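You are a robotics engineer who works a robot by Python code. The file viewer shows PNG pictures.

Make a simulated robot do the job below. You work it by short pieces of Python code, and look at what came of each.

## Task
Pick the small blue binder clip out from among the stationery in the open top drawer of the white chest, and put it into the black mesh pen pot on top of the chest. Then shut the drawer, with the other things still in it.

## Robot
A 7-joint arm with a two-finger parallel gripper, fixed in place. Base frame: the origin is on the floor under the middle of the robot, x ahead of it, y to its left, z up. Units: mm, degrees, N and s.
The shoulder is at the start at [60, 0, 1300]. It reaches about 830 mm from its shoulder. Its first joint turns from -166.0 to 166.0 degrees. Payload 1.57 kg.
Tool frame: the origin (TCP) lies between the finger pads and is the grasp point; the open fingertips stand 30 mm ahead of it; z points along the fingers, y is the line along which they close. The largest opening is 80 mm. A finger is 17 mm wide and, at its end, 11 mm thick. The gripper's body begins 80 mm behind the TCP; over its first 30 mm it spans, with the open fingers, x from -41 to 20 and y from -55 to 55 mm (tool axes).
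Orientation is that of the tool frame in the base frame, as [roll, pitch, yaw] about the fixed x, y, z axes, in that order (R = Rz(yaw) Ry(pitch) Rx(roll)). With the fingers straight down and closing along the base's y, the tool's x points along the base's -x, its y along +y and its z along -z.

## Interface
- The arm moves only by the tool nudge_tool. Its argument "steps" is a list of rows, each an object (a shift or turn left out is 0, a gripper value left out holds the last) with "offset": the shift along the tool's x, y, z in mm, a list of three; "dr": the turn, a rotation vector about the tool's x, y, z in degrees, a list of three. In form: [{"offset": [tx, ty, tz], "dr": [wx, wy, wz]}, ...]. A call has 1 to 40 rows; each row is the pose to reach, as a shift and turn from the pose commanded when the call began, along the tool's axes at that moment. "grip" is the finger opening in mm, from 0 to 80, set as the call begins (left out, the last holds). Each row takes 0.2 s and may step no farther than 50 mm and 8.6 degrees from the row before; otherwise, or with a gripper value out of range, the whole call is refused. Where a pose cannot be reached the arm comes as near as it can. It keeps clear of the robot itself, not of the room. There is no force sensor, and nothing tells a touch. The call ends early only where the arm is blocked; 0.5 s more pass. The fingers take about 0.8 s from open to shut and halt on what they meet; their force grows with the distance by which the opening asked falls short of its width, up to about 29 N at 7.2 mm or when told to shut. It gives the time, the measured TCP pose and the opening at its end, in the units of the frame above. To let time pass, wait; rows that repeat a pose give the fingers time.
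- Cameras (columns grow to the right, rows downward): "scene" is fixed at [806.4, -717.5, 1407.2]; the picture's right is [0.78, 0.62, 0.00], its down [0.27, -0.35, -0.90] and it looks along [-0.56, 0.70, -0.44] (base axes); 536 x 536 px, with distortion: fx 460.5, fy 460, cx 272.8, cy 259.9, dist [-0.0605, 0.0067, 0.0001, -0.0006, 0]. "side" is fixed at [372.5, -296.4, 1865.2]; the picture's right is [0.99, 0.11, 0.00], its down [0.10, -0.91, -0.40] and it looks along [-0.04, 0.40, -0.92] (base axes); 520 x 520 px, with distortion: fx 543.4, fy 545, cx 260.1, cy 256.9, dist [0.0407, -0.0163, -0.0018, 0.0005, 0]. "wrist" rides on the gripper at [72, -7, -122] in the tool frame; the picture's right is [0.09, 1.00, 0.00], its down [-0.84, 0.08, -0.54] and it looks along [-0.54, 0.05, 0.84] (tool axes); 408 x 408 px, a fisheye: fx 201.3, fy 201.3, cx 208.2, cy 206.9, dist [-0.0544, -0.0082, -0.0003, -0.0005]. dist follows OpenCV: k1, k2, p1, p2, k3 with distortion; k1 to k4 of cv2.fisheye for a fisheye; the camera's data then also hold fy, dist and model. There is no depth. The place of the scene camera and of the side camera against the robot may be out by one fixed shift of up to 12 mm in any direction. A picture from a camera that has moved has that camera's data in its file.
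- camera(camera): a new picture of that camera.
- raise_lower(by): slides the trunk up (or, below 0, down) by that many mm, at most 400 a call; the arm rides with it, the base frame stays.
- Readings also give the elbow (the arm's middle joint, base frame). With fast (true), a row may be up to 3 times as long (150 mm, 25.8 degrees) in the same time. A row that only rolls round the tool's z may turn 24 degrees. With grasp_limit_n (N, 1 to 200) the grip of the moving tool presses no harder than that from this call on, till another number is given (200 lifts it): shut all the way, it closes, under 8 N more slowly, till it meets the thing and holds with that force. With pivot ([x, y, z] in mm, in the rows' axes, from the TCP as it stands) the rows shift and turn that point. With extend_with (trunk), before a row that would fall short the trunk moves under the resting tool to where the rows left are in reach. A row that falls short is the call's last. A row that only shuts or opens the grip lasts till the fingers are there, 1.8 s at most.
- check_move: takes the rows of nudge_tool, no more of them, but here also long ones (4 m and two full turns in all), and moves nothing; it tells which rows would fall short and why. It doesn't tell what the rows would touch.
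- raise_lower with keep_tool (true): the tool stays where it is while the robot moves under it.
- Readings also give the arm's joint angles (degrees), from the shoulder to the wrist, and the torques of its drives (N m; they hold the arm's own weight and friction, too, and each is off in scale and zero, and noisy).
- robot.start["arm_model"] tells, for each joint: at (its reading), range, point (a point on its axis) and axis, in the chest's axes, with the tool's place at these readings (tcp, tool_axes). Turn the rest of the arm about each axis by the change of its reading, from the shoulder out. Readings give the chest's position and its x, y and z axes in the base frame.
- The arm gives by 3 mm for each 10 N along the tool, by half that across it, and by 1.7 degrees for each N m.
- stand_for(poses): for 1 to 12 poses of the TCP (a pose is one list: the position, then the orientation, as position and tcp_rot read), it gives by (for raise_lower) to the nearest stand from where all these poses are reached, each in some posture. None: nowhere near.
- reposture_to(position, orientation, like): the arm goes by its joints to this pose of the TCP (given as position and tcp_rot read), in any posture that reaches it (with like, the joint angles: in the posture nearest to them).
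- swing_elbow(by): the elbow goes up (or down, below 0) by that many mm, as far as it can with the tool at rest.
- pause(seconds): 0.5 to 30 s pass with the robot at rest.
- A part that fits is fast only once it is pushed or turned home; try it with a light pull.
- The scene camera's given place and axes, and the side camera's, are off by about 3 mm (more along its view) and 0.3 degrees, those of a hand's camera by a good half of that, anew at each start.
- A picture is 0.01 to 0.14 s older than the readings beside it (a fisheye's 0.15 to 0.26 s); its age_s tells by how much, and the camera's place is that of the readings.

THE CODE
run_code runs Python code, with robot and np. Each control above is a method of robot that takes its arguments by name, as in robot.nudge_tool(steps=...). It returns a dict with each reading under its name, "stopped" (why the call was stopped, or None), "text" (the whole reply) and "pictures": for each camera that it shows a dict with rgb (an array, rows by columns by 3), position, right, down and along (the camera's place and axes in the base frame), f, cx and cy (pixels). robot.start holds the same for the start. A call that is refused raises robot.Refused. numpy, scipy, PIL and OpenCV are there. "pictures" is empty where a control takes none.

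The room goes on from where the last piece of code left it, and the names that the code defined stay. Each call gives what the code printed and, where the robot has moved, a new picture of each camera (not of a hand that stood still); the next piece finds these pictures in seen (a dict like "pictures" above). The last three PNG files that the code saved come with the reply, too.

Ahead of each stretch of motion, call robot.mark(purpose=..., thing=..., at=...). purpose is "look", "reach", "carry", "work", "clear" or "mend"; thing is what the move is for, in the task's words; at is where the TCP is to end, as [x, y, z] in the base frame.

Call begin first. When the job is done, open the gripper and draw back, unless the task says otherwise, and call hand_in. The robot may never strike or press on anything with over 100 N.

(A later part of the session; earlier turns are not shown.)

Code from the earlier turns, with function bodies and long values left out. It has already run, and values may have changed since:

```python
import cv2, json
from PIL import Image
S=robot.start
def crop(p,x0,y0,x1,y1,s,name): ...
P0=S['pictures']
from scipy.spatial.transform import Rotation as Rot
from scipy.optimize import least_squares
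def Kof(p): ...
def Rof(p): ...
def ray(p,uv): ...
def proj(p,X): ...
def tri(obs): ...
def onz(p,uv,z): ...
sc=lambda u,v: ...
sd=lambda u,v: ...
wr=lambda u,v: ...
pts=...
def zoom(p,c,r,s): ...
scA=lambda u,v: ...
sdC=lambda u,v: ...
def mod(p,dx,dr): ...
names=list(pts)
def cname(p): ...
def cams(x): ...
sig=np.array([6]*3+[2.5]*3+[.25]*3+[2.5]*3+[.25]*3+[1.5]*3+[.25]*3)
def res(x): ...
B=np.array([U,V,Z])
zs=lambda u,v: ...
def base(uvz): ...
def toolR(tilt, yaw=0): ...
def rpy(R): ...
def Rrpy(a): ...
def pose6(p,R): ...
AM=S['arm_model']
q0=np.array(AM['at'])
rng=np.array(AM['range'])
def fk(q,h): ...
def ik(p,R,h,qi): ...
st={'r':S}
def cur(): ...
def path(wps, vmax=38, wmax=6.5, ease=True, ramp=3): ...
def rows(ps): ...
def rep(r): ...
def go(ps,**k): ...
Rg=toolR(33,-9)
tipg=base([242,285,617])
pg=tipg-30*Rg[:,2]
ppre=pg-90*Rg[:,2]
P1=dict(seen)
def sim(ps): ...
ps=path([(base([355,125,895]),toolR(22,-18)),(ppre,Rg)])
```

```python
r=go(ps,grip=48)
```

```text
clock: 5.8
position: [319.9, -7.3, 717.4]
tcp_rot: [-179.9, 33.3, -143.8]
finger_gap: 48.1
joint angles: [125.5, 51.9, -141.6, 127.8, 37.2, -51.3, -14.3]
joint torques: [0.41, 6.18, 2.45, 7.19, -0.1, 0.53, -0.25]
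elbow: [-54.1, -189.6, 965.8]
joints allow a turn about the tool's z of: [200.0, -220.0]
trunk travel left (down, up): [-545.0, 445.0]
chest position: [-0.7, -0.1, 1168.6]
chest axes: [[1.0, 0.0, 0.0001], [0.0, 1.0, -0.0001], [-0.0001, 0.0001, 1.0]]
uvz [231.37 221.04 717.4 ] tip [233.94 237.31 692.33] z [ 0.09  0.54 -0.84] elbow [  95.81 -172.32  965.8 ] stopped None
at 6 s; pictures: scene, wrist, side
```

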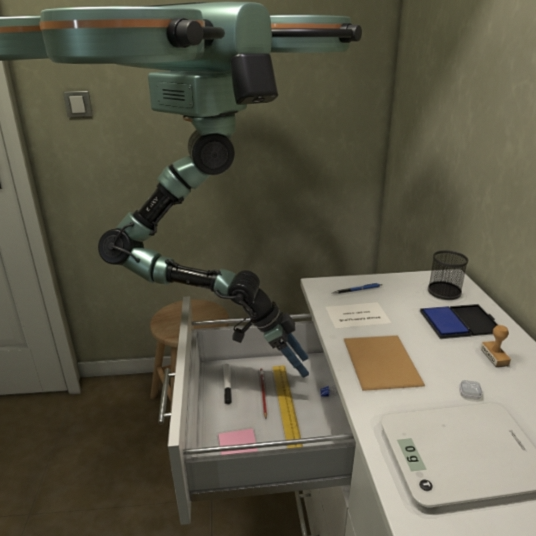

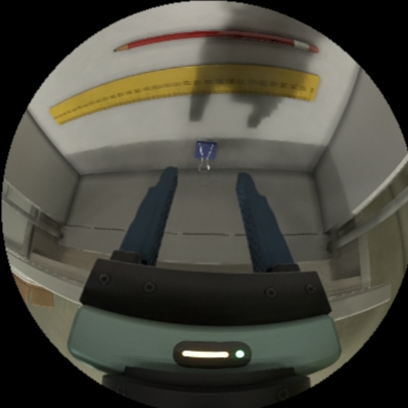

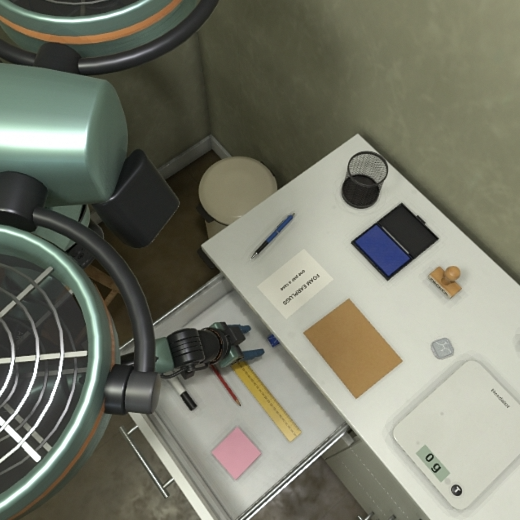

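```python
P2=dict(seen);r2=st['r']
print({a:b for a,b in P2['wrist'].items() if a!='rgb'})
crop(P2['wrist'],150,120,270,210,9,'a.png')
crop(P2['wrist'],30,10,380,200,3.4,'b.png')
Image.fromarray(np.hstack([zoom(P2['scene'],(305,370),35,8),zoom(P2['side'],(255,340),35,8)])).save('c.png')
```

```text
{'position': array([222.5, -88.6, 779.5]), 'right': array([-0.65,  0.76, -0.05]), 'down': array([0.28, 0.3 , 0.91]), 'along': array([ 0.71,  0.58, -0.41]), 'f': 201.3, 'cx': 208.2, 'cy': 206.9, 'fy': 201.3, 'dist': array([-0.05, -0.01, -0.  , -0.  ]), 'model': 'fisheye', 'age_s': 0.195}
at 6 s; pictures: a.png, b.png, c.png
```

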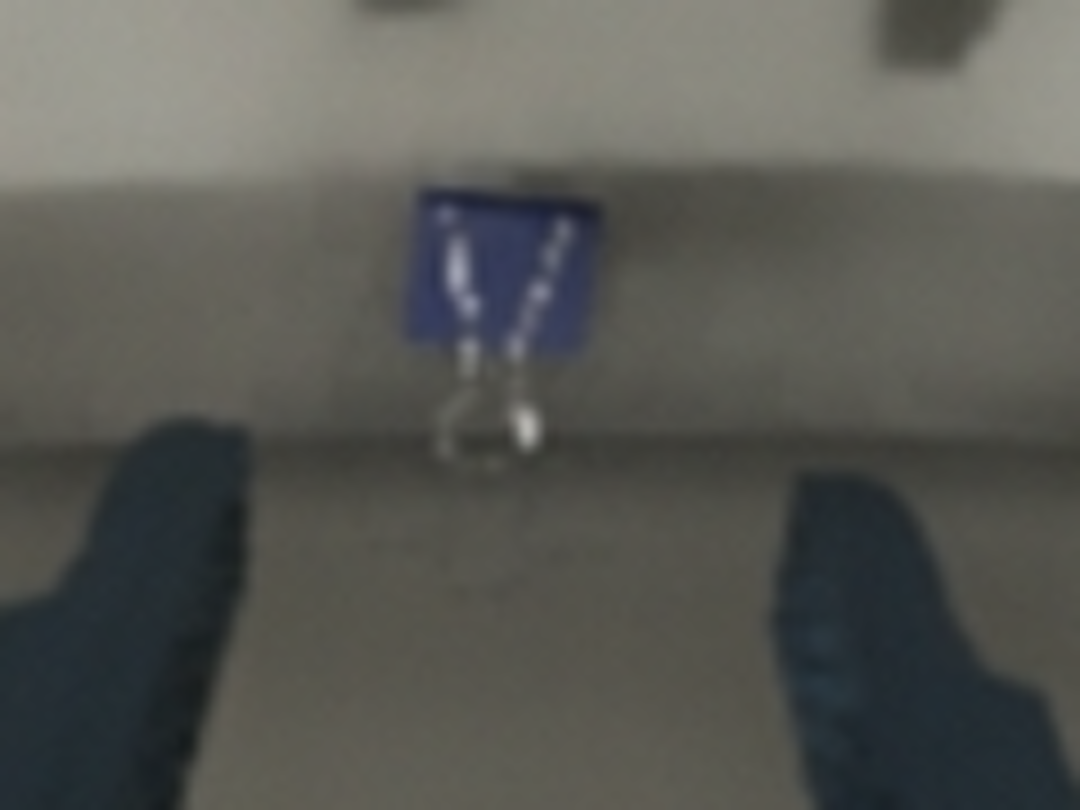

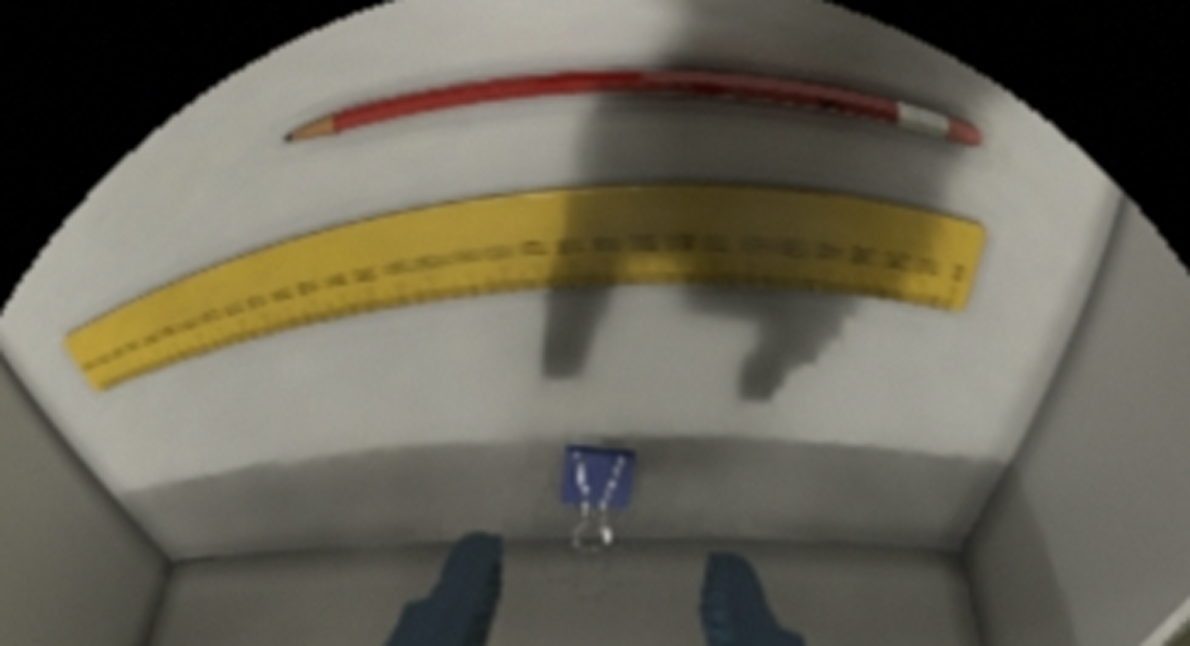

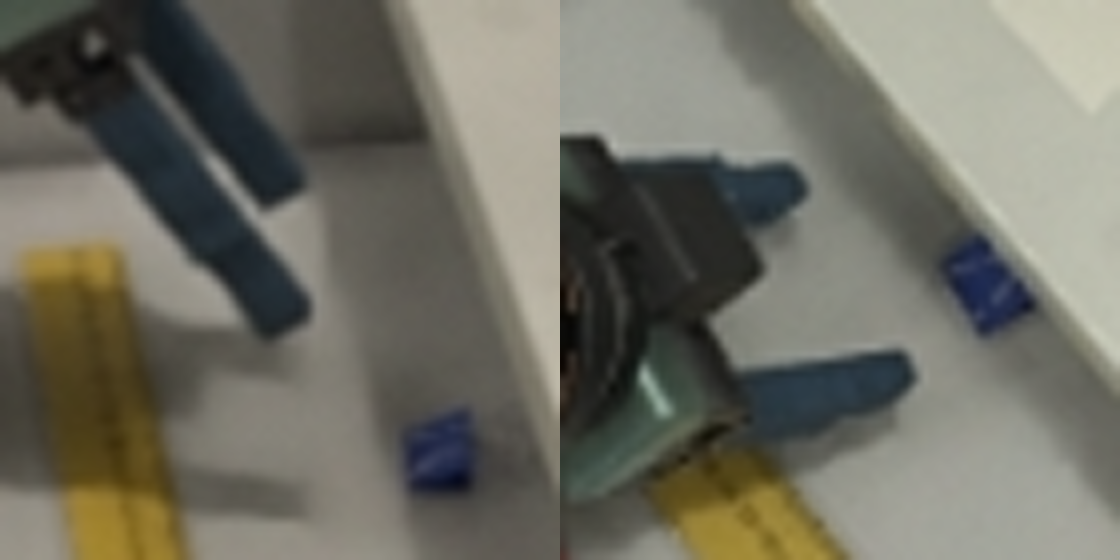

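```python
def cv(o,s): return lambda u,v:(o[0]+(u+.5)/s-.5,o[1]+(v+.5)/s-.5)
wa=cv((150,120),9);wb=cv((30,10),3.4);s2=cv((270,335),8);d2=lambda u,v:cv((220,305),8)(u-560,v)
p2,R2=cur()
OBS={n:[(cname(p),uv) for p,uv in o] for n,o in pts.items() if n!='clip'}
OBS['ruler a'].append(('w2',wb(987,226)));OBS['ruler b'].append(('w2',wb(965,311)));OBS['ruler c'].append(('w2',wb(101,392)));OBS['ruler d'].append(('w2',wb(64,341)))
OBS['pencil tip'].append(('w2',wb(284,140)));OBS['pencil end'].append(('w2',wb(981,136)))
zc=cv((311,375),14)
OBS['clip f1']=[('w2',wa(418,190)),('side',zs(672,325)),('scene',zc(140,298))]
OBS['clip f0']=[('w2',wa(604,205)),('side',zs(592,197))]
OBS['clip b1']=[('w2',wa(403,340)),('side',zs(765,268)),('scene',zc(257,250))]
OBS['clip b0']=[('w2',wa(585,356)),('scene',zc(250,150))]
KN=[('scene',[374.5,-368.8,1190.2],scA(580,986)[1],1.),('scene',[374.5,-277.8,1190.2],scA(802,903)[1],1.),
('scene',p2+R2@[8.5,-34,30],s2(272,340),.7),('scene',p2+R2@[-8.5,-34,30],s2(312,315),.7),('scene',p2+R2@[8.5,24,30],s2(266,211),.7),('scene',p2+R2@[-8.5,24,30],s2(305,188),.7),
('w2',p2+R2@[8,-24,30],wa(247,428),.8),('w2',p2+R2@[8,24,30],wa(797,473),.8)]
WR={'wrist':(P0['wrist'],Rrpy(S['tcp_rot'])),'w2':(P2['wrist'],R2)}
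def cams(x):
    C={'scene':mod(P0['scene'],x[0:3]+x[3:6],x[6:9]),'side':mod(P0['side'],x[0:3]+x[9:12],x[12:15])}
    for i,(k,(p,R)) in enumerate(WR.items()):
        e=x[21+6*i:27+6*i];C[k]=mod(p,R@x[15:18]+e[:3],R@x[18:21]+e[3:])
    return C
def bundle():
    global sig,names,NP
    sig=np.array([6]*3+[2.5]*3+[.25]*3+[2.5]*3+[.25]*3+[1.5]*3+[.2]*3+([.5]*3+[.12]*3)*len(WR));NP=len(sig);names=list(OBS)
    def res(x):
        C=cams(x);r=list(x[:NP]/sig)
        for i,n in enumerate(names):
            for c,uv in OBS[n]: r+=list((proj(C[c],x[NP+3*i:NP+3+3*i])[0]-uv)/0.5)
        for c,X,uv,s in KN: r+=list((proj(C[c],X)[0]-uv)/s)
        return np.array(r)
    C=cams(np.zeros(NP))
    x0=np.concatenate([np.zeros(NP)]+[tri([(C[c],uv) for c,uv in OBS[n]])[0] for n in names])
    sol=least_squares(res,x0,loss='soft_l1');x=sol.x
    print(x[:NP].reshape(-1,3),np.sqrt(np.mean(sol.fun**2)),sol.fun[-2*len(KN):])
    return x,cams(x),{n:x[NP+3*i:NP+3+3*i] for i,n in enumerate(names)}
xb,C,W=bundle()
for n in names: print(n,B@W[n])
for z in [610,612,614,616]:
    a=B@onz(C['w2'],wa(418,190),z);b=B@onz(C['w2'],wa(604,205),z);print(z,a,b,np.linalg.norm(a-b),np.degrees(np.arctan2((a-b)[1],(a-b)[0])))
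for z in [622,625,628]:
    a=B@onz(C['w2'],wa(403,340),z);b=B@onz(C['w2'],wa(585,356),z);print(z,a,b,np.linalg.norm(a-b),np.degrees(np.arctan2((a-b)[1],(a-b)[0])))
```

```text
[[ 1.41 -5.29 -4.61]
 [-0.06 -1.23  0.15]
 [-0.11 -0.02 -0.08]
 [ 0.3   0.42 -0.82]
 [ 0.   -0.21  0.12]
 [-1.14  2.24 -0.87]
 [ 0.06 -0.26  0.04]
 [ 0.03 -0.06  0.  ]
 [-0.   -0.07  0.12]
 [-0.1   0.18  0.11]
 [ 0.03  0.02 -0.14]] 0.5724104176141006 [-0.25 -0.01 -0.44 -0.06 -1.39  0.08  0.45  0.24 -1.02  0.36  0.58  0.26
  3.17  0.51 -0.53  0.28]
top FL [ 28.91 258.45 817.06]
env a [306.97 302.41 821.07]
env b [311.22 420.95 819.97]
env c [468.59 414.39 820.47]
env d [464.56 297.17 820.4 ]
card a [175.81 291.57 820.64]
card b [170.42 421.87 818.39]
card c [259.34 423.9  818.27]
card d [263.85 295.55 817.84]
ruler a [126.22 171.87 610.21]
ruler b [127.4  203.79 613.24]
pencil tip [313.26 134.26 614.92]
pencil end [136.95 139.74 615.69]
marker cap [251.02  48.19 615.04]
pink a [342.64 101.86 618.76]
pink b [349.41  25.89 621.15]
pot base [145.18 605.55 823.98]
pot top [144.17 605.02 913.18]
handle far [201.52 -88.2  688.35]
handle near [369.23 -89.25 690.41]
front far in [ 40.11 -34.32 790.47]
front far out [ 37.63 -50.97 789.13]
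front near in [527.17 -33.23 790.6 ]
front near out [526.26 -50.94 790.07]
pen tip [118.49 321.37 820.69]
ruler c [439.69 204.98 613.1 ]
ruler d [439.26 171.97 613.76]
post far [220.15 -84.58 686.52]
post near [347.42 -86.19 686.07]
pad a [222.61 505.54 826.07]
pad b [331.34 507.55 821.21]
pad c [221.14 655.77 824.17]
clip f1 [255.32 273.64 614.88]
clip f0 [230.41 277.04 615.3 ]
clip b1 [258.91 291.39 626.97]
clip b0 [233.88 296.89 626.19]
610 [256.56 278.85 610.  ] [231.03 282.72 610.  ] 25.8284022229961 -8.634996652806683
612 [256.11 276.7  612.  ] [230.87 280.53 612.  ] 25.526249389813284 -8.634996652806619
614 [255.65 274.56 614.  ] [230.71 278.34 614.  ] 25.224096556630386 -8.634996652806583
616 [255.2  272.41 616.  ] [230.56 276.15 616.  ] 24.92194372344752 -8.634996652806663
622 [260.15 297.92 622.  ] [234.35 302.24 622.  ] 26.16034931190504 -9.488369145562501
625 [259.35 294.1  625.  ] [234.03 298.33 625.  ] 25.666641382128546 -9.488369145562475
628 [258.55 290.28 628.  ] [233.72 294.43 628.  ] 25.17293345235206 -9.488369145562576
at 6 s; pictures: none, as the robot has not moved
```

```python
Rg=toolR(33,-9);tipg=base([245.9,292.5,620.5]);pg=tipg-30*Rg[:,2]
robot.mark(purpose='reach',thing='small blue binder clip',at=[float(v) for v in pg])
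ps=path([(pg,Rg)],vmax=20,ramp=2)
print(len(ps));r=go(ps)
```

```text
7
clock: 7.7
position: [367.2, 22.3, 643.8]
tcp_rot: [179.9, 32.9, -144.2]
finger_gap: 48.1
joint angles: [119.2, 37.2, -140.4, 108.5, 32.7, -47.3, -17.5]
joint torques: [-0.21, 3.78, 1.9, 7.1, -0.11, 0.49, -0.18]
elbow: [-2.8, -154.0, 915.5]
joints allow a turn about the tool's z of: [200.0, -230.0]
trunk travel left (down, up): [-545.0, 445.0]
chest position: [0.2, 0.2, 1170.0]
chest axes: [[1.0, 0.0, 0.0], [0.0, 1.0, 0.0], [0.0, 0.0, 1.0]]
uvz [243.88 275.42 643.8 ] tip [246.43 291.51 618.61] z [ 0.09  0.54 -0.84] elbow [ 106.91 -110.87  915.5 ] stopped None
at 8 s; pictures: scene, wrist, side
```

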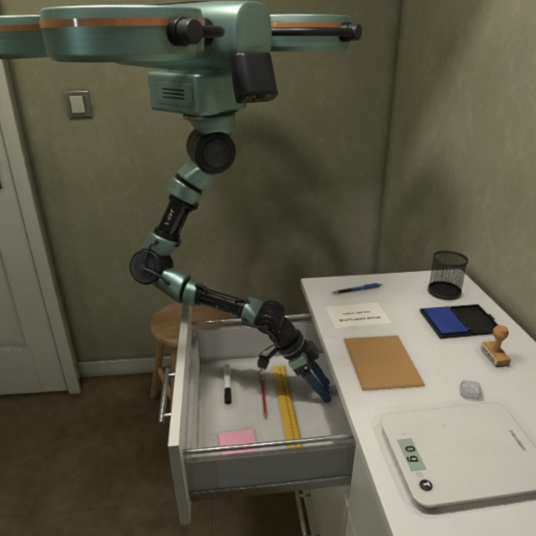

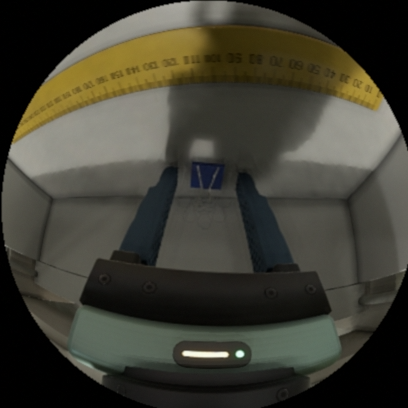

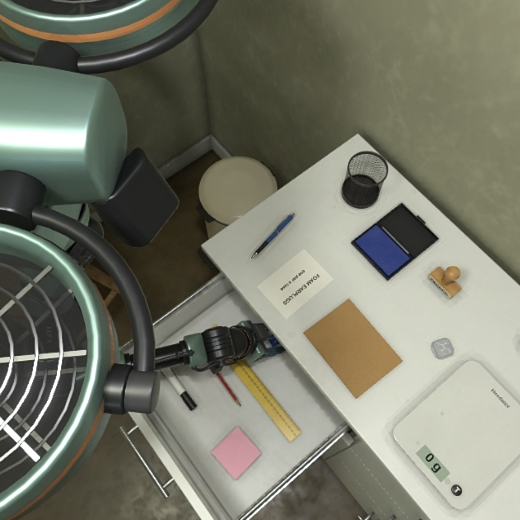

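```python
P3=dict(seen);p3,R3=cur()
def wcam(p,R): return mod(p,R@xb[15:18],R@xb[18:21])
c3=wcam(P3['wrist'],R3)
im=P3['wrist']['rgb'][140:240,150:270].astype(float);im=np.clip((im/255)**0.7*330,0,255).astype(np.uint8)
im=cv2.resize(im,None,fx=9,fy=9,interpolation=cv2.INTER_CUBIC)
for n in ['clip f1','clip f0','clip b1','clip b0']:
    u,v=proj(c3,W[n])[0];cv2.circle(im,(int((u-150+.5)*9),int((v-140+.5)*9)),4,(255,0,0),-1);print(n,R3.T@(W[n]-p3))
Image.fromarray(im).save('a.png')
Image.fromarray(np.hstack([zoom(P3['scene'],(320,388),25,11),zoom(P3['side'],(270,342),25,11)])).save('c.png')
```

```text
clip f1 [ 15.65 -11.62  24.3 ]
clip f0 [15.94 13.51 23.66]
clip b1 [ -6.11 -12.32  23.98]
clip b0 [-6.89 13.26 25.45]
at 8 s; pictures: a.png, c.png
```

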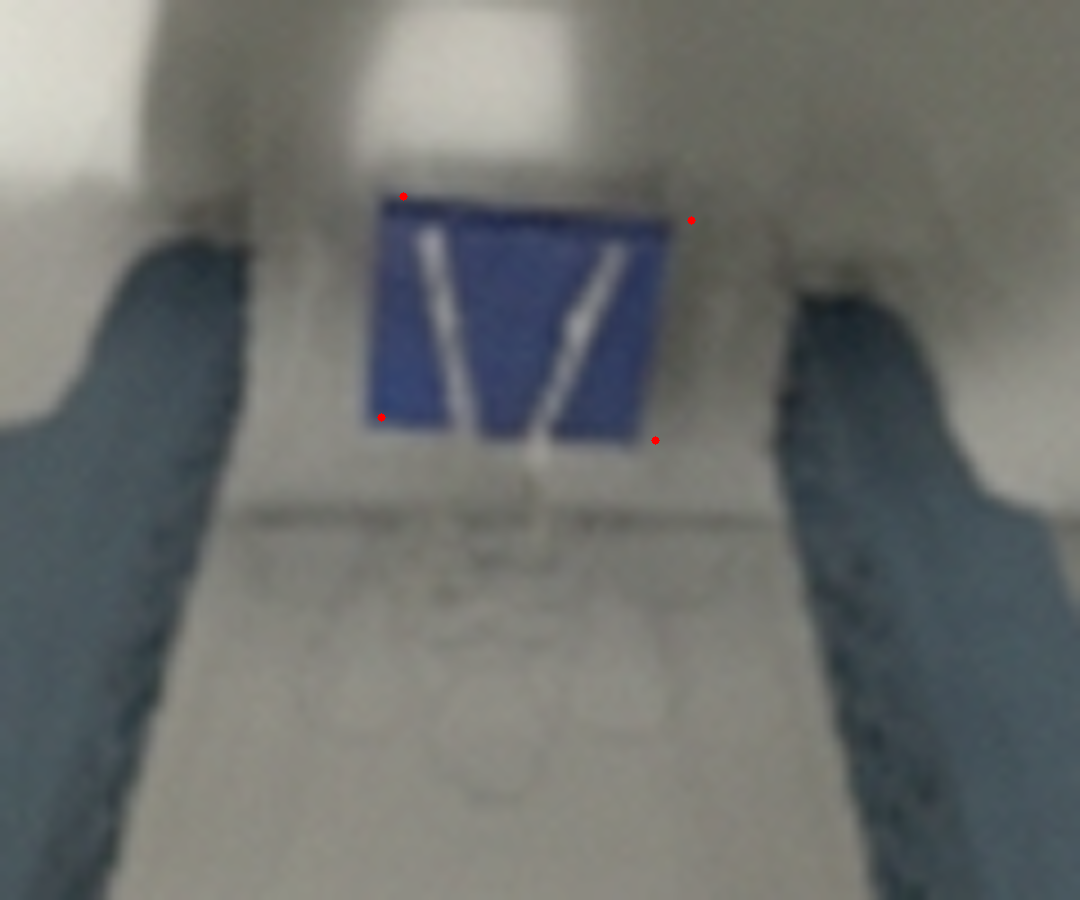

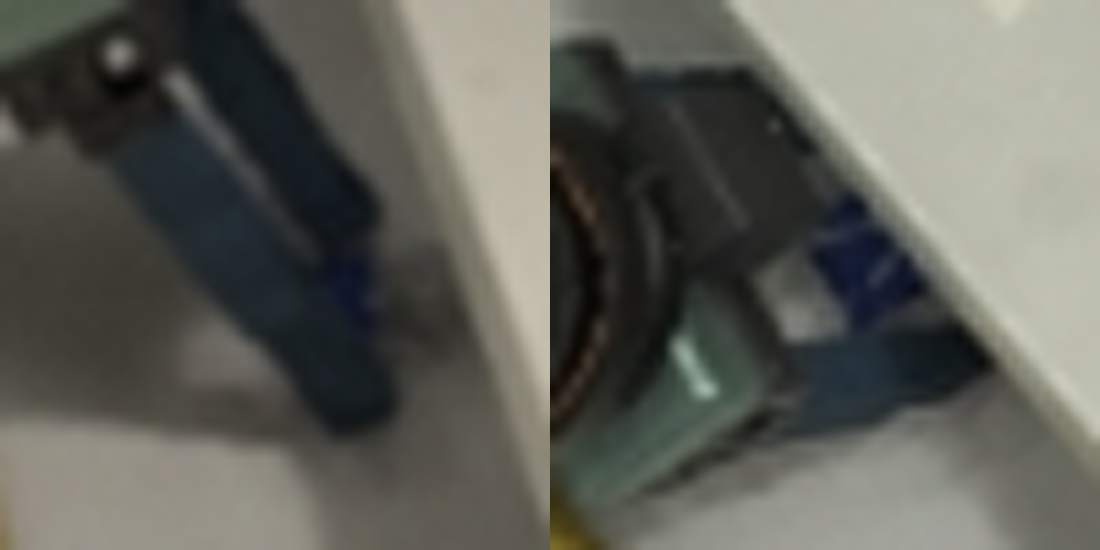

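```python
r=robot.nudge_tool(steps=[{'offset':[0,0,0],'dr':[0,0,0]}],grip=0,grasp_limit_n=16);rep(r)
```

```text
clock: 9.0
position: [367.3, 22.2, 643.9]
tcp_rot: [179.9, 32.9, -144.1]
finger_gap: 24.6
joint angles: [119.1, 37.2, -140.4, 108.5, 32.7, -47.4, -17.4]
joint torques: [0.08, 3.77, 1.72, 7.16, -0.11, 0.49, -0.24]
elbow: [-2.1, -149.9, 916.1]
joints allow a turn about the tool's z of: [200.0, -230.0]
trunk travel left (down, up): [-545.0, 445.0]
chest position: [0.2, 0.2, 1169.9]
chest axes: [[1.0, 0.0, 0.0], [0.0, 1.0, 0.0], [0.0, 0.0, 1.0]]
uvz [244.02 275.42 643.9 ] tip [246.55 291.52 618.71] z [ 0.08  0.54 -0.84] elbow [ 104.51 -107.48  916.1 ] stopped None
at 9 s; pictures: scene, wrist, side
```

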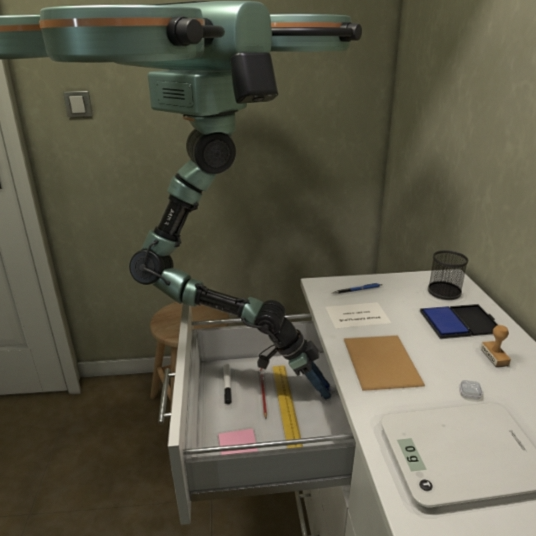

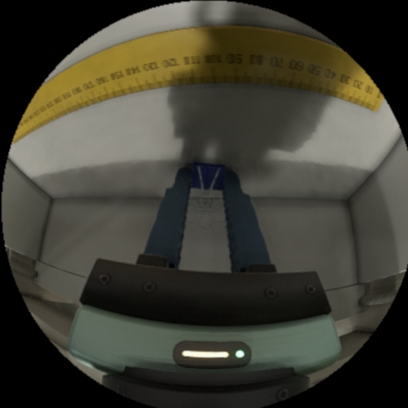

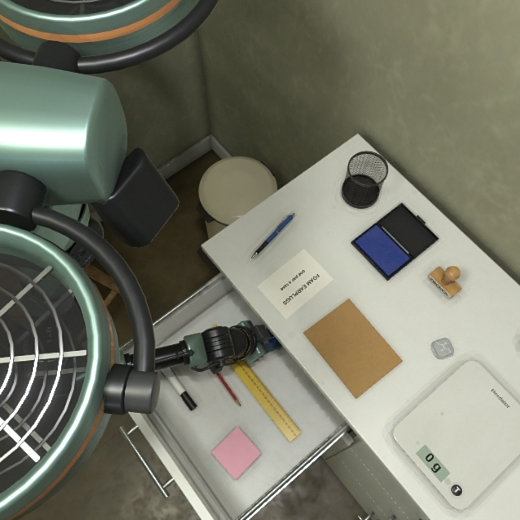

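```python
P4=dict(seen);p4,R4=cur();c4=wcam(P4['wrist'],R4)
im=P4['wrist']['rgb'][150:290,130:290].astype(float);im=np.clip((im/255)**0.7*330,0,255).astype(np.uint8)
im=cv2.resize(im,None,fx=7,fy=7,interpolation=cv2.INTER_CUBIC)
for zz in [30,10,-10,-30,-50,-70]:
  for yy in [12.3,23.3,28.3,33.3]:
    for sgn in (1,-1):
      u,v=proj(c4,p4+R4@[8.5,sgn*yy,zz])[0];cv2.circle(im,(int((u-130+.5)*7),int((v-150+.5)*7)),3,(255,0,0),-1)
Image.fromarray(im).save('a.png')
Rp=toolR(0,-9)
phov=base([144,601,985])
ps=path([(base([245,222,722]),toolR(31,-9)),(base([283,186,810]),toolR(20,-9)),(base([298,205,905]),toolR(9,-9)),(base([240,390,985]),toolR(4,-9)),(phov,Rp)],vmax=36)
print(len(ps));sim(ps)
print(robot.check_move(steps=rows(ps+[(base([144,601,877]),Rp)]))['text'])
```

```text
24
[244. 270. 651.] q [ 120.   39. -141.  110.   33.  -48.  -17.] e0.0 elb [ 105. -115.  921.] wr [225. 149. 840.] cam [231. 144. 714.]
[244. 259. 665.] q [ 121.   41. -141.  114.   34.  -49.  -17.] e0.0 elb [ 105. -127.  929.] wr [225. 139. 854.] cam [231. 133. 728.]
[244. 243. 686.] q [ 122.   45. -140.  119.   36.  -52.  -16.] e0.0 elb [ 104. -144.  941.] wr [226. 125. 877.] cam [232. 118. 751.]
[245. 225. 717.] q [ 124.   49. -138.  126.   38.  -56.  -15.] e0.0 elb [ 103. -161.  956.] wr [227. 110. 909.] cam [232. 100. 784.]
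[252. 208. 747.] q [ 123.   52. -133.  131.   42.  -62.  -14.] e0.0 elb [ 109. -172.  969.] wr [235. 101. 944.] cam [240.  87. 819.]
[268. 194. 775.] q [ 120.   54. -125.  134.   47.  -70.  -12.] e0.0 elb [ 128. -174.  978.] wr [253. 100. 979.] cam [256.  77. 856.]
[282. 186. 807.] q [ 113.   55. -115.  136.   52.  -79.   -9.] e0.0 elb [ 156. -169.  988.] wr [ 270.  109. 1017.] cam [272.  76. 896.]
[290. 188. 841.] q [ 105.   57. -106.  137.   57.  -88.   -3.] e0.0 elb [ 192. -156.  999.] wr [ 280.  127. 1057.] cam [280.  85. 938.]
[295. 195. 876.] q [ 95.  60. -96. 137.  64. -96.   3.] e0.0 elb [ 231. -137. 1017.] wr [ 288.  149. 1096.] cam [287.  99. 980.]
[298. 207. 909.] q [  86.   64.  -88.  135.   71. -101.    9.] e0.0 elb [ 266. -112. 1039.] wr [ 293.  173. 1131.] cam [ 291.  117. 1018.]
[293. 232. 933.] q [  77.   67.  -82.  133.   75. -104.   15.] e0.0 elb [ 293.  -80. 1055.] wr [ 288.  204. 1156.] cam [ 286.  145. 1045.]
[284. 262. 951.] q [  69.   69.  -79.  130.   78. -106.   21.] e0.0 elb [ 313.  -44. 1069.] wr [ 280.  237. 1175.] cam [ 278.  176. 1064.]
[274. 293. 965.] q [  60.   72.  -76.  127.   80. -106.   26.] e0.0 elb [ 327.   -6. 1082.] wr [ 271.  271. 1188.] cam [ 268.  209. 1079.]
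[263. 325. 975.] q [  53.   74.  -75.  122.   81. -107.   29.] e0.0 elb [ 334.   32. 1094.] wr [ 260.  305. 1199.] cam [ 257.  242. 1090.]
[252. 358. 982.] q [  45.   76.  -74.  117.   82. -107.   32.] e0.0 elb [ 336.   70. 1105.] wr [ 249.  340. 1206.] cam [ 246.  276. 1098.]
[240. 391. 985.] q [  38.   77.  -74.  111.   81. -106.   34.] e0.0 elb [ 332.  106. 1113.] wr [ 237.  376. 1209.] cam [ 234.  311. 1102.]
[227. 424. 985.] q [  31.   79.  -74.  105.   81. -105.   34.] e0.0 elb [ 323.  141. 1120.] wr [ 225.  412. 1210.] cam [ 221.  345. 1103.]
[213. 457. 985.] q [  24.   80.  -74.   98.   81. -105.   34.] e0.0 elb [ 310.  174. 1127.] wr [ 212.  447. 1210.] cam [ 208.  379. 1104.]
[199. 489. 985.] q [  17.   82.  -74.   90.   80. -104.   34.] e0.0 elb [ 293.  206. 1135.] wr [ 198.  482. 1210.] cam [ 194.  413. 1105.]
[184. 522. 985.] q [  10.   83.  -75.   81.   80. -103.   32.] e0.0 elb [ 272.  236. 1142.] wr [ 183.  517. 1210.] cam [ 179.  447. 1105.]
[168. 554. 985.] q [   3.   85.  -75.   70.   79. -102.   30.] e0.0 elb [ 245.  265. 1151.] wr [ 168.  551. 1210.] cam [ 164.  480. 1106.]
[156. 577. 985.] q [  -3.   86.  -75.   61.   79. -101.   27.] e0.0 elb [ 220.  286. 1158.] wr [ 156.  576. 1210.] cam [ 152.  504. 1107.]
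[148. 593. 985.] q [  -8.   87.  -75.   54.   79. -100.   25.] e0.0 elb [ 200.  299. 1163.] wr [ 148.  593. 1210.] cam [ 144.  521. 1107.]
[144. 601. 985.] q [ -10.   88.  -75.   50.   79. -100.   23.] e0.0 elb [ 188.  306. 1166.] wr [ 144.  601. 1210.] cam [ 140.  529. 1107.]
every row is in reach
at 9 s; pictures: scene, wrist, side, a.png
```

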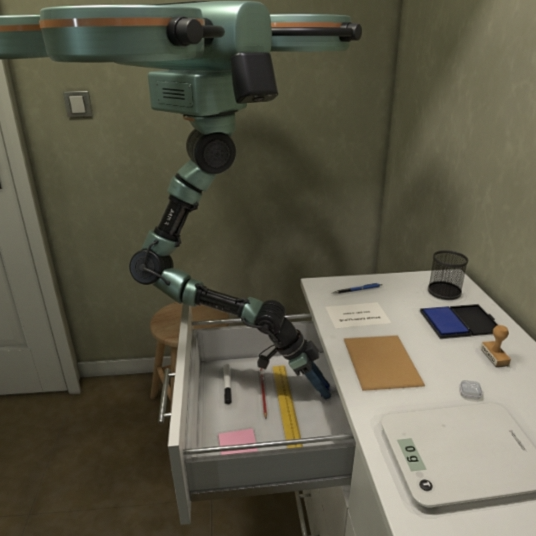

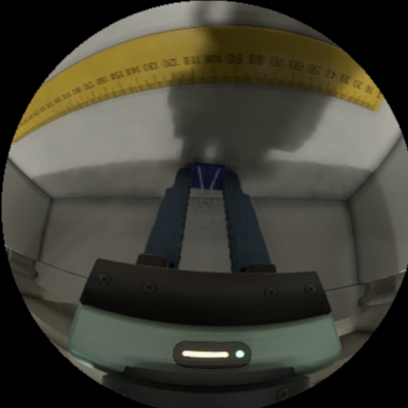

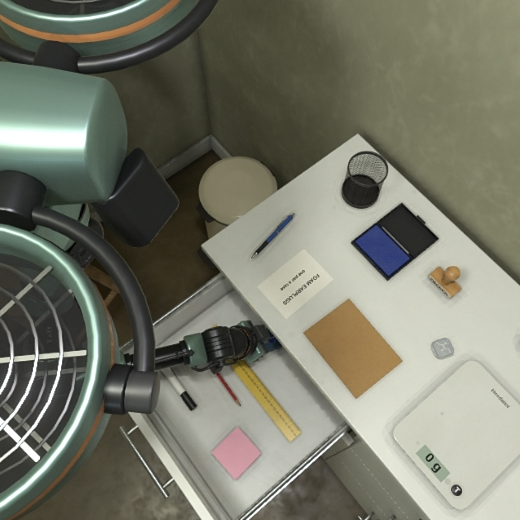

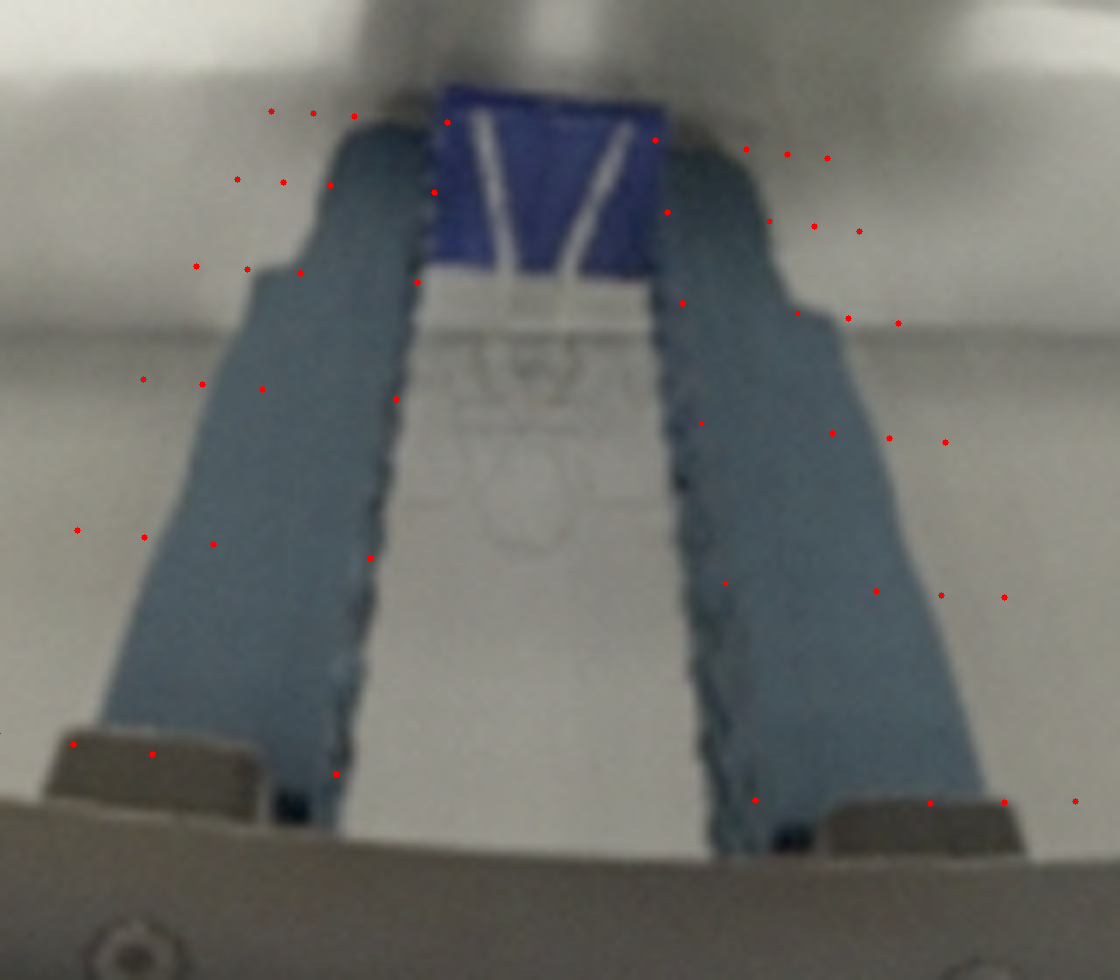

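```python
robot.mark(purpose='carry',thing='small blue binder clip, into the black mesh pen pot',at=[float(v) for v in base([144,601,877])])
r=go(ps)
```

```text
clock: 14.3
position: [526.7, 322.6, 986.0]
tcp_rot: [-179.8, -0.1, -144.2]
finger_gap: 24.5
joint angles: [-10.3, 90.5, -81.0, 49.4, 84.4, -97.3, 23.5]
joint torques: [-0.12, 20.87, 3.77, 0.39, -0.17, 0.2, -0.22]
elbow: [350.4, 83.9, 1178.8]
joints allow a turn about the tool's z of: [150.0, -190.0]
trunk travel left (down, up): [-545.0, 445.0]
chest position: [0.7, -0.2, 1168.9]
chest axes: [[1.0, 0.0, 0.0], [0.0, 1.0, 0.0002], [0.0, -0.0002, 1.0]]
uvz [144.32 600.55 986.  ] tip [144.42 600.48 956.  ] z [ 0. -0. -1.] elbow [ 188.44  307.1  1178.8 ] stopped None
at 14 s; pictures: scene, wrist, side
```

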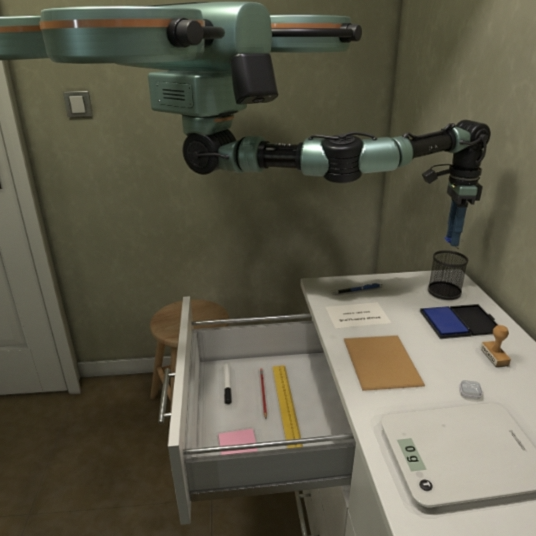

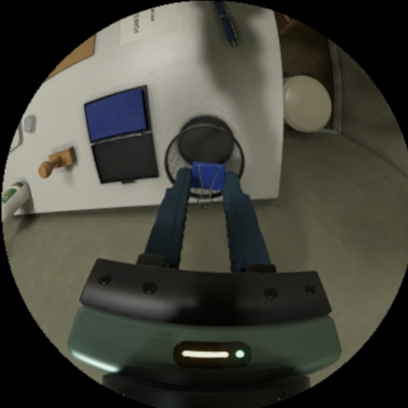

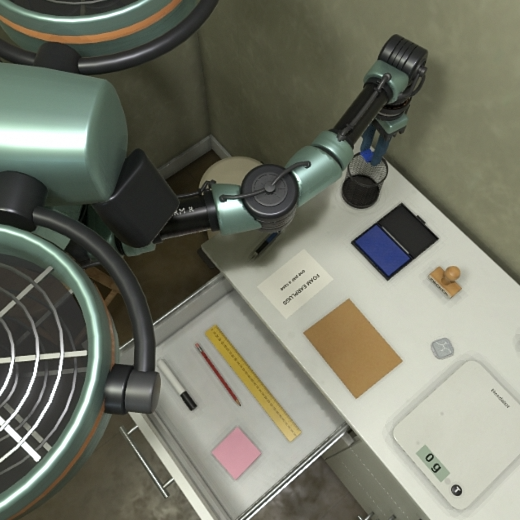

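```python
P5=dict(seen);p5,R5=cur();c5=wcam(P5['wrist'],R5)
im=P5['wrist']['rgb'][105:220,150:265].astype(float);im=np.clip((im/255)**0.8*300,0,255).astype(np.uint8)
im=cv2.resize(im,None,fx=9,fy=9,interpolation=cv2.INTER_CUBIC)
for z,col in [(913,(255,0,0)),(820,(0,255,0))]:
  for a in np.radians(np.arange(0,360,15)):
    u,v=proj(c5,base([144.5+41*np.cos(a),605+41*np.sin(a),z]))[0];cv2.circle(im,(int((u-150+.5)*9),int((v-105+.5)*9)),3,col,-1)
Image.fromarray(im).save('a.png')
Image.fromarray(np.hstack([zoom(P5['scene'],(452,258),45,7),zoom(P5['side'],(370,168),45,7)])).save('c.png')
```

```text
at 14 s; pictures: a.png, c.png
```

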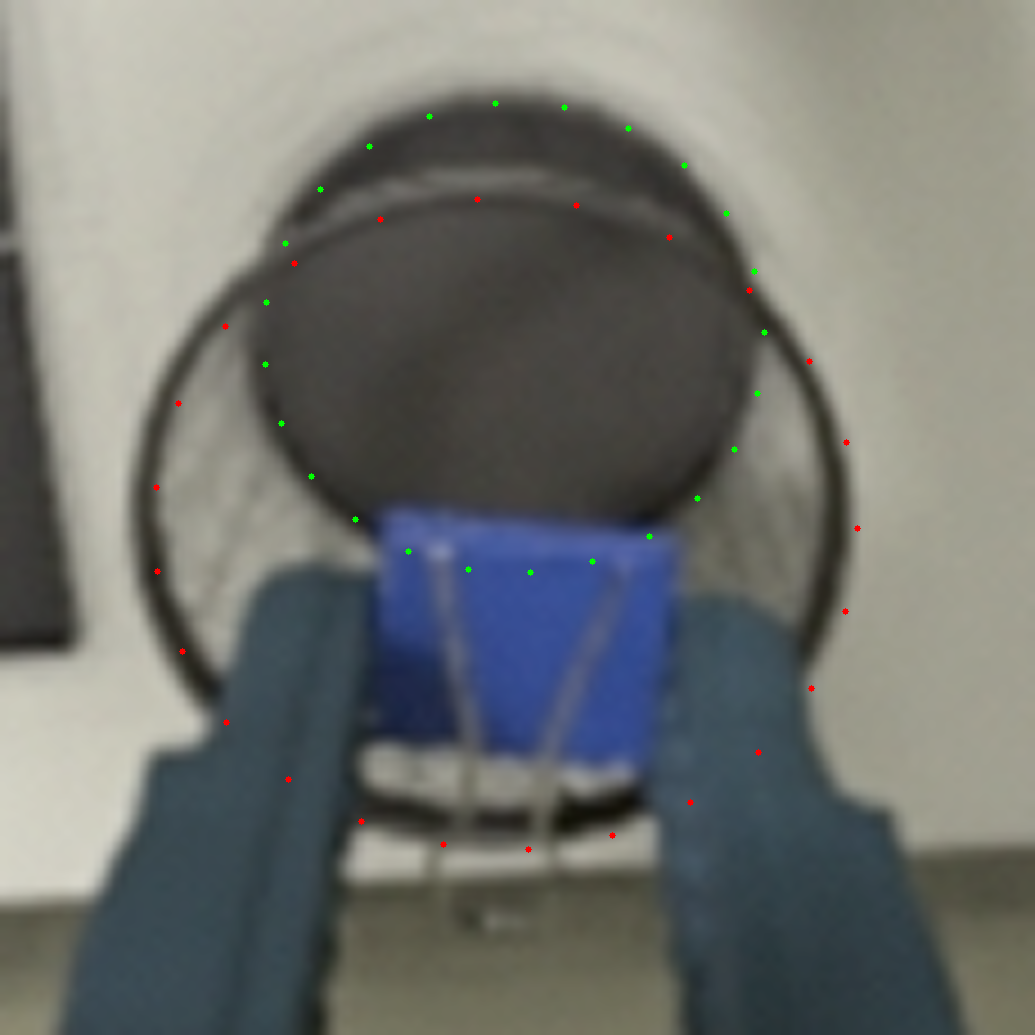

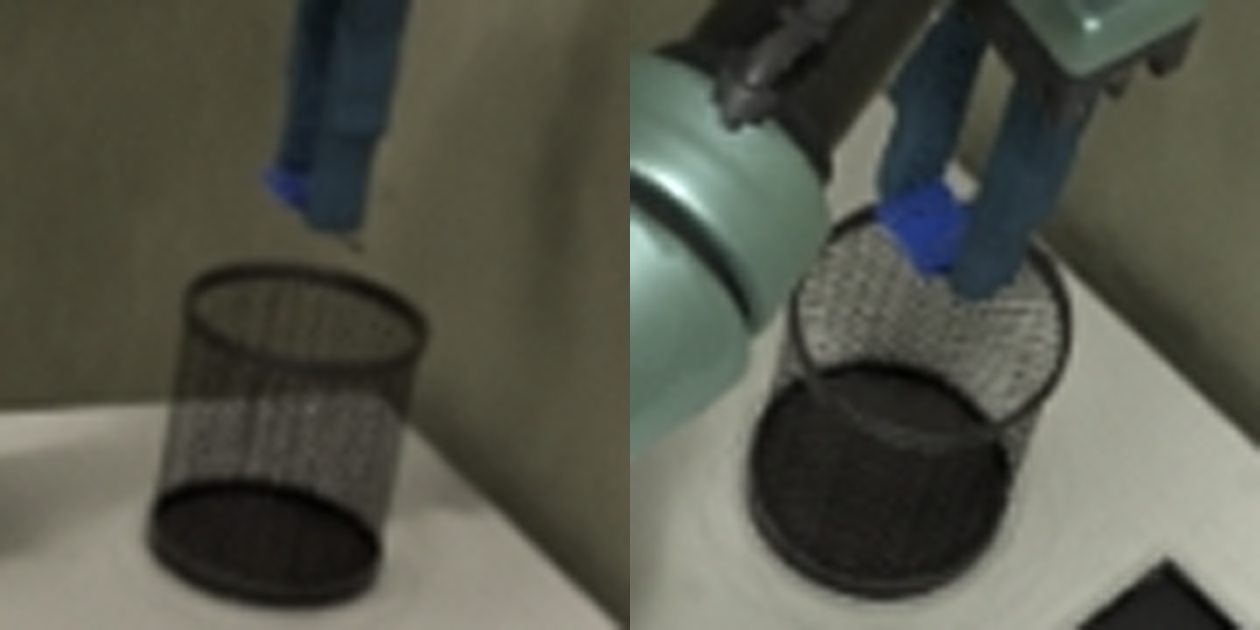

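```python
pin=base([144.8,600,876])
robot.mark(purpose='carry',thing='small blue binder clip, into the black mesh pen pot',at=[float(v) for v in pin])
ps=path([(pin,Rp)],vmax=20,ramp=2);print(len(ps))
r=go(ps)
```

```text
8
clock: 16.5
position: [527.9, 322.6, 874.8]
tcp_rot: [-179.8, -0.2, -144.2]
finger_gap: 24.5
joint angles: [-10.7, 81.0, -86.5, 47.7, 81.0, -86.7, 22.5]
joint torques: [0.36, 22.63, 4.04, 1.68, -0.13, 0.07, -0.23]
elbow: [343.9, 84.6, 1126.1]
joints allow a turn about the tool's z of: [150.0, -190.0]
trunk travel left (down, up): [-545.0, 445.0]
chest position: [0.8, 0.5, 1168.2]
chest axes: [[1.0, 0.0, -0.0001], [0.0, 1.0, 0.0], [0.0001, 0.0, 1.0]]
uvz [145.17 601.39 874.8 ] tip [145.26 601.27 844.8 ] z [ 0. -0. -1.] elbow [ 183.35  303.   1126.1 ] stopped None
at 17 s; pictures: scene, wrist, side
```

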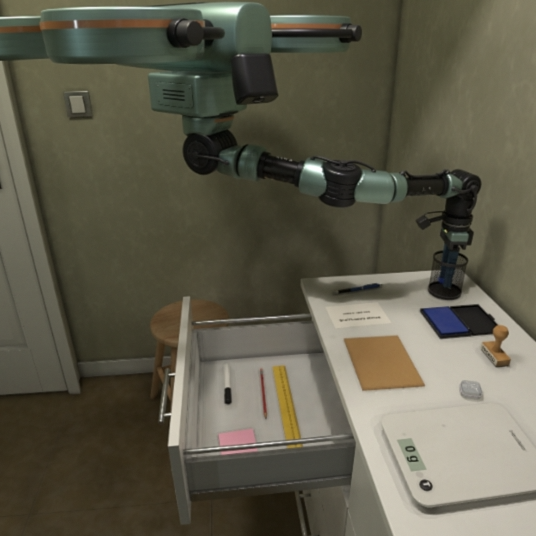

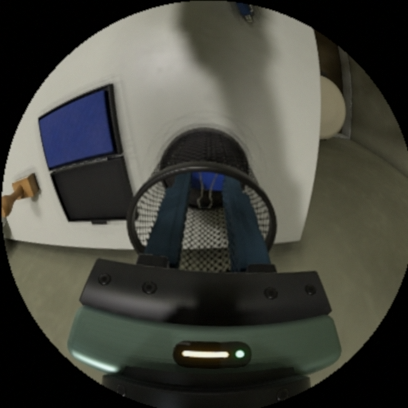

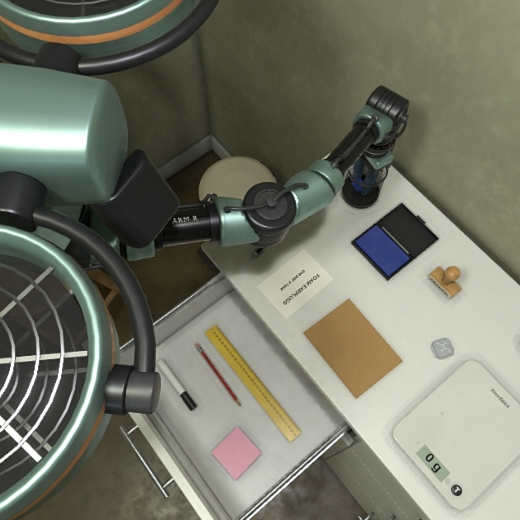

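```python
robot.mark(purpose='clear',thing='small blue binder clip in the pen pot',at=[float(v) for v in base([145,600,975])])
r=robot.nudge_tool(steps=[{'offset':[0,0,0],'dr':[0,0,0]}],grip=34);rep(r)
```

```text
clock: 17.1
position: [527.9, 322.5, 875.1]
tcp_rot: [-179.8, -0.2, -144.2]
finger_gap: 33.8
joint angles: [-10.7, 81.1, -86.5, 47.7, 81.0, -86.7, 22.5]
joint torques: [-0.29, 21.42, 3.89, 1.46, -0.11, 0.08, -0.19]
elbow: [343.9, 84.6, 1126.1]
joints allow a turn about the tool's z of: [150.0, -190.0]
trunk travel left (down, up): [-545.0, 445.0]
chest position: [0.7, 0.5, 1168.2]
chest axes: [[1.0, 0.0, 0.0], [0.0, 1.0, 0.0], [0.0, 0.0, 1.0]]
uvz [145.24 601.32 875.1 ] tip [145.33 601.2  845.1 ] z [ 0. -0. -1.] elbow [ 183.35  303.   1126.1 ] stopped None
at 17 s; pictures: scene, wrist, side
```

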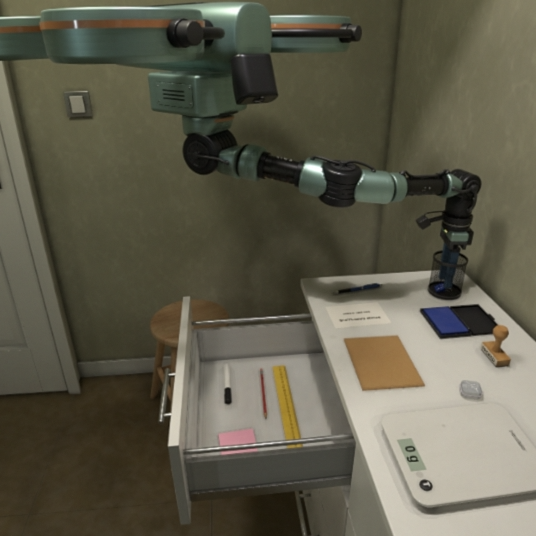

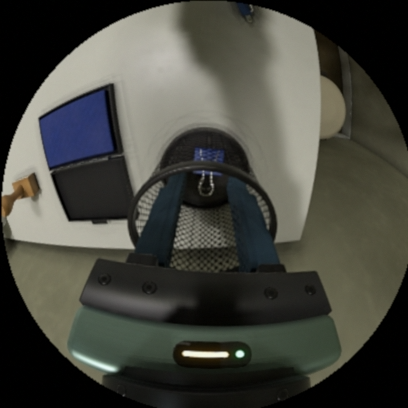

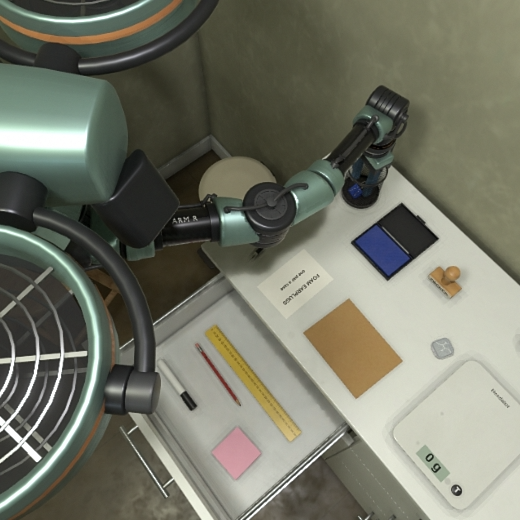

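```python
P6=dict(seen)
def enh(a,g=.7,k=300): return np.clip((a.astype(float)/255)**g*k,0,255).astype(np.uint8)
Image.fromarray(enh(np.hstack([zoom(P0['wrist'],(205,180),55,6),zoom(P1['wrist'],(205,190),55,6)]))).save('a.png')
Image.fromarray(enh(np.hstack([zoom(P6['scene'],(335,480),55,6),zoom(P6['side'],(355,464),55,6)]))).save('b.png')
Rd=toolR(42,0)
ppush0=base([285,-80,748])-30*Rd[:,2]
wp=[(base([145,601,950]),Rp),(base([165,560,985]),toolR(2,-9)),(base([290,250,945]),toolR(14,-6)),(base([315,-30,872]),toolR(33,-2)),(base([295,-118,825]),toolR(41,0)),(ppush0,Rd)]
ps=path(wp,vmax=40);print(len(ps));sim(ps)
print(robot.check_move(steps=rows(ps+[(base([285,262,748])-30*Rd[:,2],Rd)]))['text'])
```

```text
27
[145. 601. 885.] q [-10.  82. -86.  48.  81. -88.  23.] e0.0 elb [ 186.  304. 1128.] wr [ 145.  602. 1110.] cam [ 140.  530. 1007.]
[145. 601. 904.] q [-10.  84. -85.  49.  82. -89.  23.] e0.0 elb [ 189.  304. 1137.] wr [ 145.  602. 1129.] cam [ 140.  530. 1026.]
[145. 601. 933.] q [-10.  86. -84.  50.  83. -92.  24.] e0.0 elb [ 192.  304. 1151.] wr [ 145.  602. 1158.] cam [ 140.  529. 1055.]
[150. 591. 968.] q [ -6.  89. -83.  56.  85. -95.  26.] e0.0 elb [ 208.  294. 1167.] wr [ 150.  589. 1193.] cam [ 146.  518. 1090.]
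[165. 560. 985.] q [  3.  89. -81.  70.  85. -96.  31.] e0.0 elb [ 246.  265. 1170.] wr [ 164.  552. 1210.] cam [ 160.  484. 1104.]
[182. 525. 984.] q [ 12.  88. -81.  83.  85. -96.  34.] e0.0 elb [ 278.  230. 1164.] wr [ 180.  512. 1209.] cam [ 176.  446. 1101.]
[199. 491. 981.] q [ 20.  87. -81.  93.  85. -96.  35.] e0.0 elb [ 303.  194. 1157.] wr [ 196.  472. 1206.] cam [ 193.  409. 1097.]
[216. 456. 978.] q [ 28.  86. -81. 101.  84. -95.  35.] e0.0 elb [ 321.  156. 1150.] wr [ 212.  433. 1201.] cam [ 210.  371. 1092.]
[232. 421. 973.] q [ 37.  84. -81. 109.  83. -95.  34.] e0.0 elb [ 334.  116. 1143.] wr [ 229.  393. 1196.] cam [ 227.  334. 1085.]
[248. 386. 968.] q [ 45.  83. -81. 116.  83. -94.  32.] e0.0 elb [ 340.   73. 1135.] wr [ 244.  353. 1191.] cam [ 243.  297. 1078.]
[262. 351. 962.] q [ 53.  81. -82. 121.  82. -93.  29.] e0.0 elb [ 341.   29. 1126.] wr [ 258.  313. 1184.] cam [ 258.  259. 1070.]
[275. 314. 956.] q [ 62.  79. -83. 127.  81. -92.  25.] e0.0 elb [ 333.  -17. 1117.] wr [ 270.  271. 1177.] cam [ 271.  220. 1062.]
[285. 278. 950.] q [ 72.  78. -84. 132.  80. -91.  19.] e0.0 elb [ 318.  -64. 1107.] wr [ 279.  228. 1169.] cam [ 281.  180. 1053.]
[291. 240. 943.] q [ 82.  76. -86. 136.  80. -89.  13.] e0.0 elb [ 292. -111. 1097.] wr [ 286.  184. 1161.] cam [ 288.  139. 1043.]
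[297. 202. 936.] q [ 94.  74. -88. 139.  80. -87.   4.] e0.0 elb [ 256. -154. 1087.] wr [ 291.  138. 1152.] cam [ 294.   98. 1033.]
[301. 165. 928.] q [105.  73. -90. 141.  80. -85.  -6.] e0.0 elb [ 211. -190. 1078.] wr [ 295.   92. 1141.] cam [ 299.   57. 1020.]
[306. 127. 920.] q [116.  71. -93. 140.  82. -82. -17.] e0.0 elb [ 162. -216. 1070.] wr [ 299.   46. 1129.] cam [ 304.   15. 1007.]
[309.  90. 910.] q [126.  70. -95. 138.  85. -81. -30.] e0.0 elb [ 115. -231. 1063.] wr [ 303.   -1. 1116.] cam [308. -26. 992.]
[312.  52. 900.] q [135.  69. -96. 135.  88. -80. -42.] e0.0 elb [  74. -236. 1057.] wr [ 306.  -48. 1101.] cam [312. -67. 976.]
[314.  15. 888.] q [141.  68. -97. 129.  92. -81. -54.] e0.0 elb [  44. -235. 1051.] wr [ 309.  -95. 1084.] cam [ 315. -107.  959.]
[315. -21. 875.] q [145.  67. -98. 123.  95. -82. -65.] e0.0 elb [  24. -232. 1045.] wr [ 310. -141. 1066.] cam [ 317. -147.  940.]
[313. -58. 863.] q [148.  65. -98. 115.  99. -85. -76.] e0.0 elb [  11. -229. 1040.] wr [ 309. -187. 1046.] cam [ 316. -187.  921.]
[305. -93. 849.] q [150.  65. -98. 107. 102. -88. -86.] e0.0 elb [   3. -225. 1036.] wr [ 304. -232. 1026.] cam [ 311. -225.  900.]
[ 295. -118.  824.] q [151.  63. -99.  99. 103. -90. -95.] e0.0 elb [  -1. -220. 1027.] wr [ 295. -266.  994.] cam [ 302. -252.  869.]
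[ 289. -113.  796.] q [ 152.   60. -102.   97.  101.  -88.  -98.] e0.0 elb [  -4. -213. 1015.] wr [ 289. -263.  964.] cam [ 296. -248.  839.]
[ 286. -105.  779.] q [ 152.   59. -104.   96.   99.  -87.  -99.] e0.0 elb [  -5. -208. 1006.] wr [ 286. -256.  946.] cam [ 293. -240.  821.]
[ 285. -100.  770.] q [ 153.   58. -105.   96.   98.  -86.  -99.] e0.0 elb [  -6. -205. 1003.] wr [ 285. -251.  938.] cam [ 292. -235.  813.]
every row is in reach
at 17 s; pictures: scene, wrist, side, a.png, b.png
```

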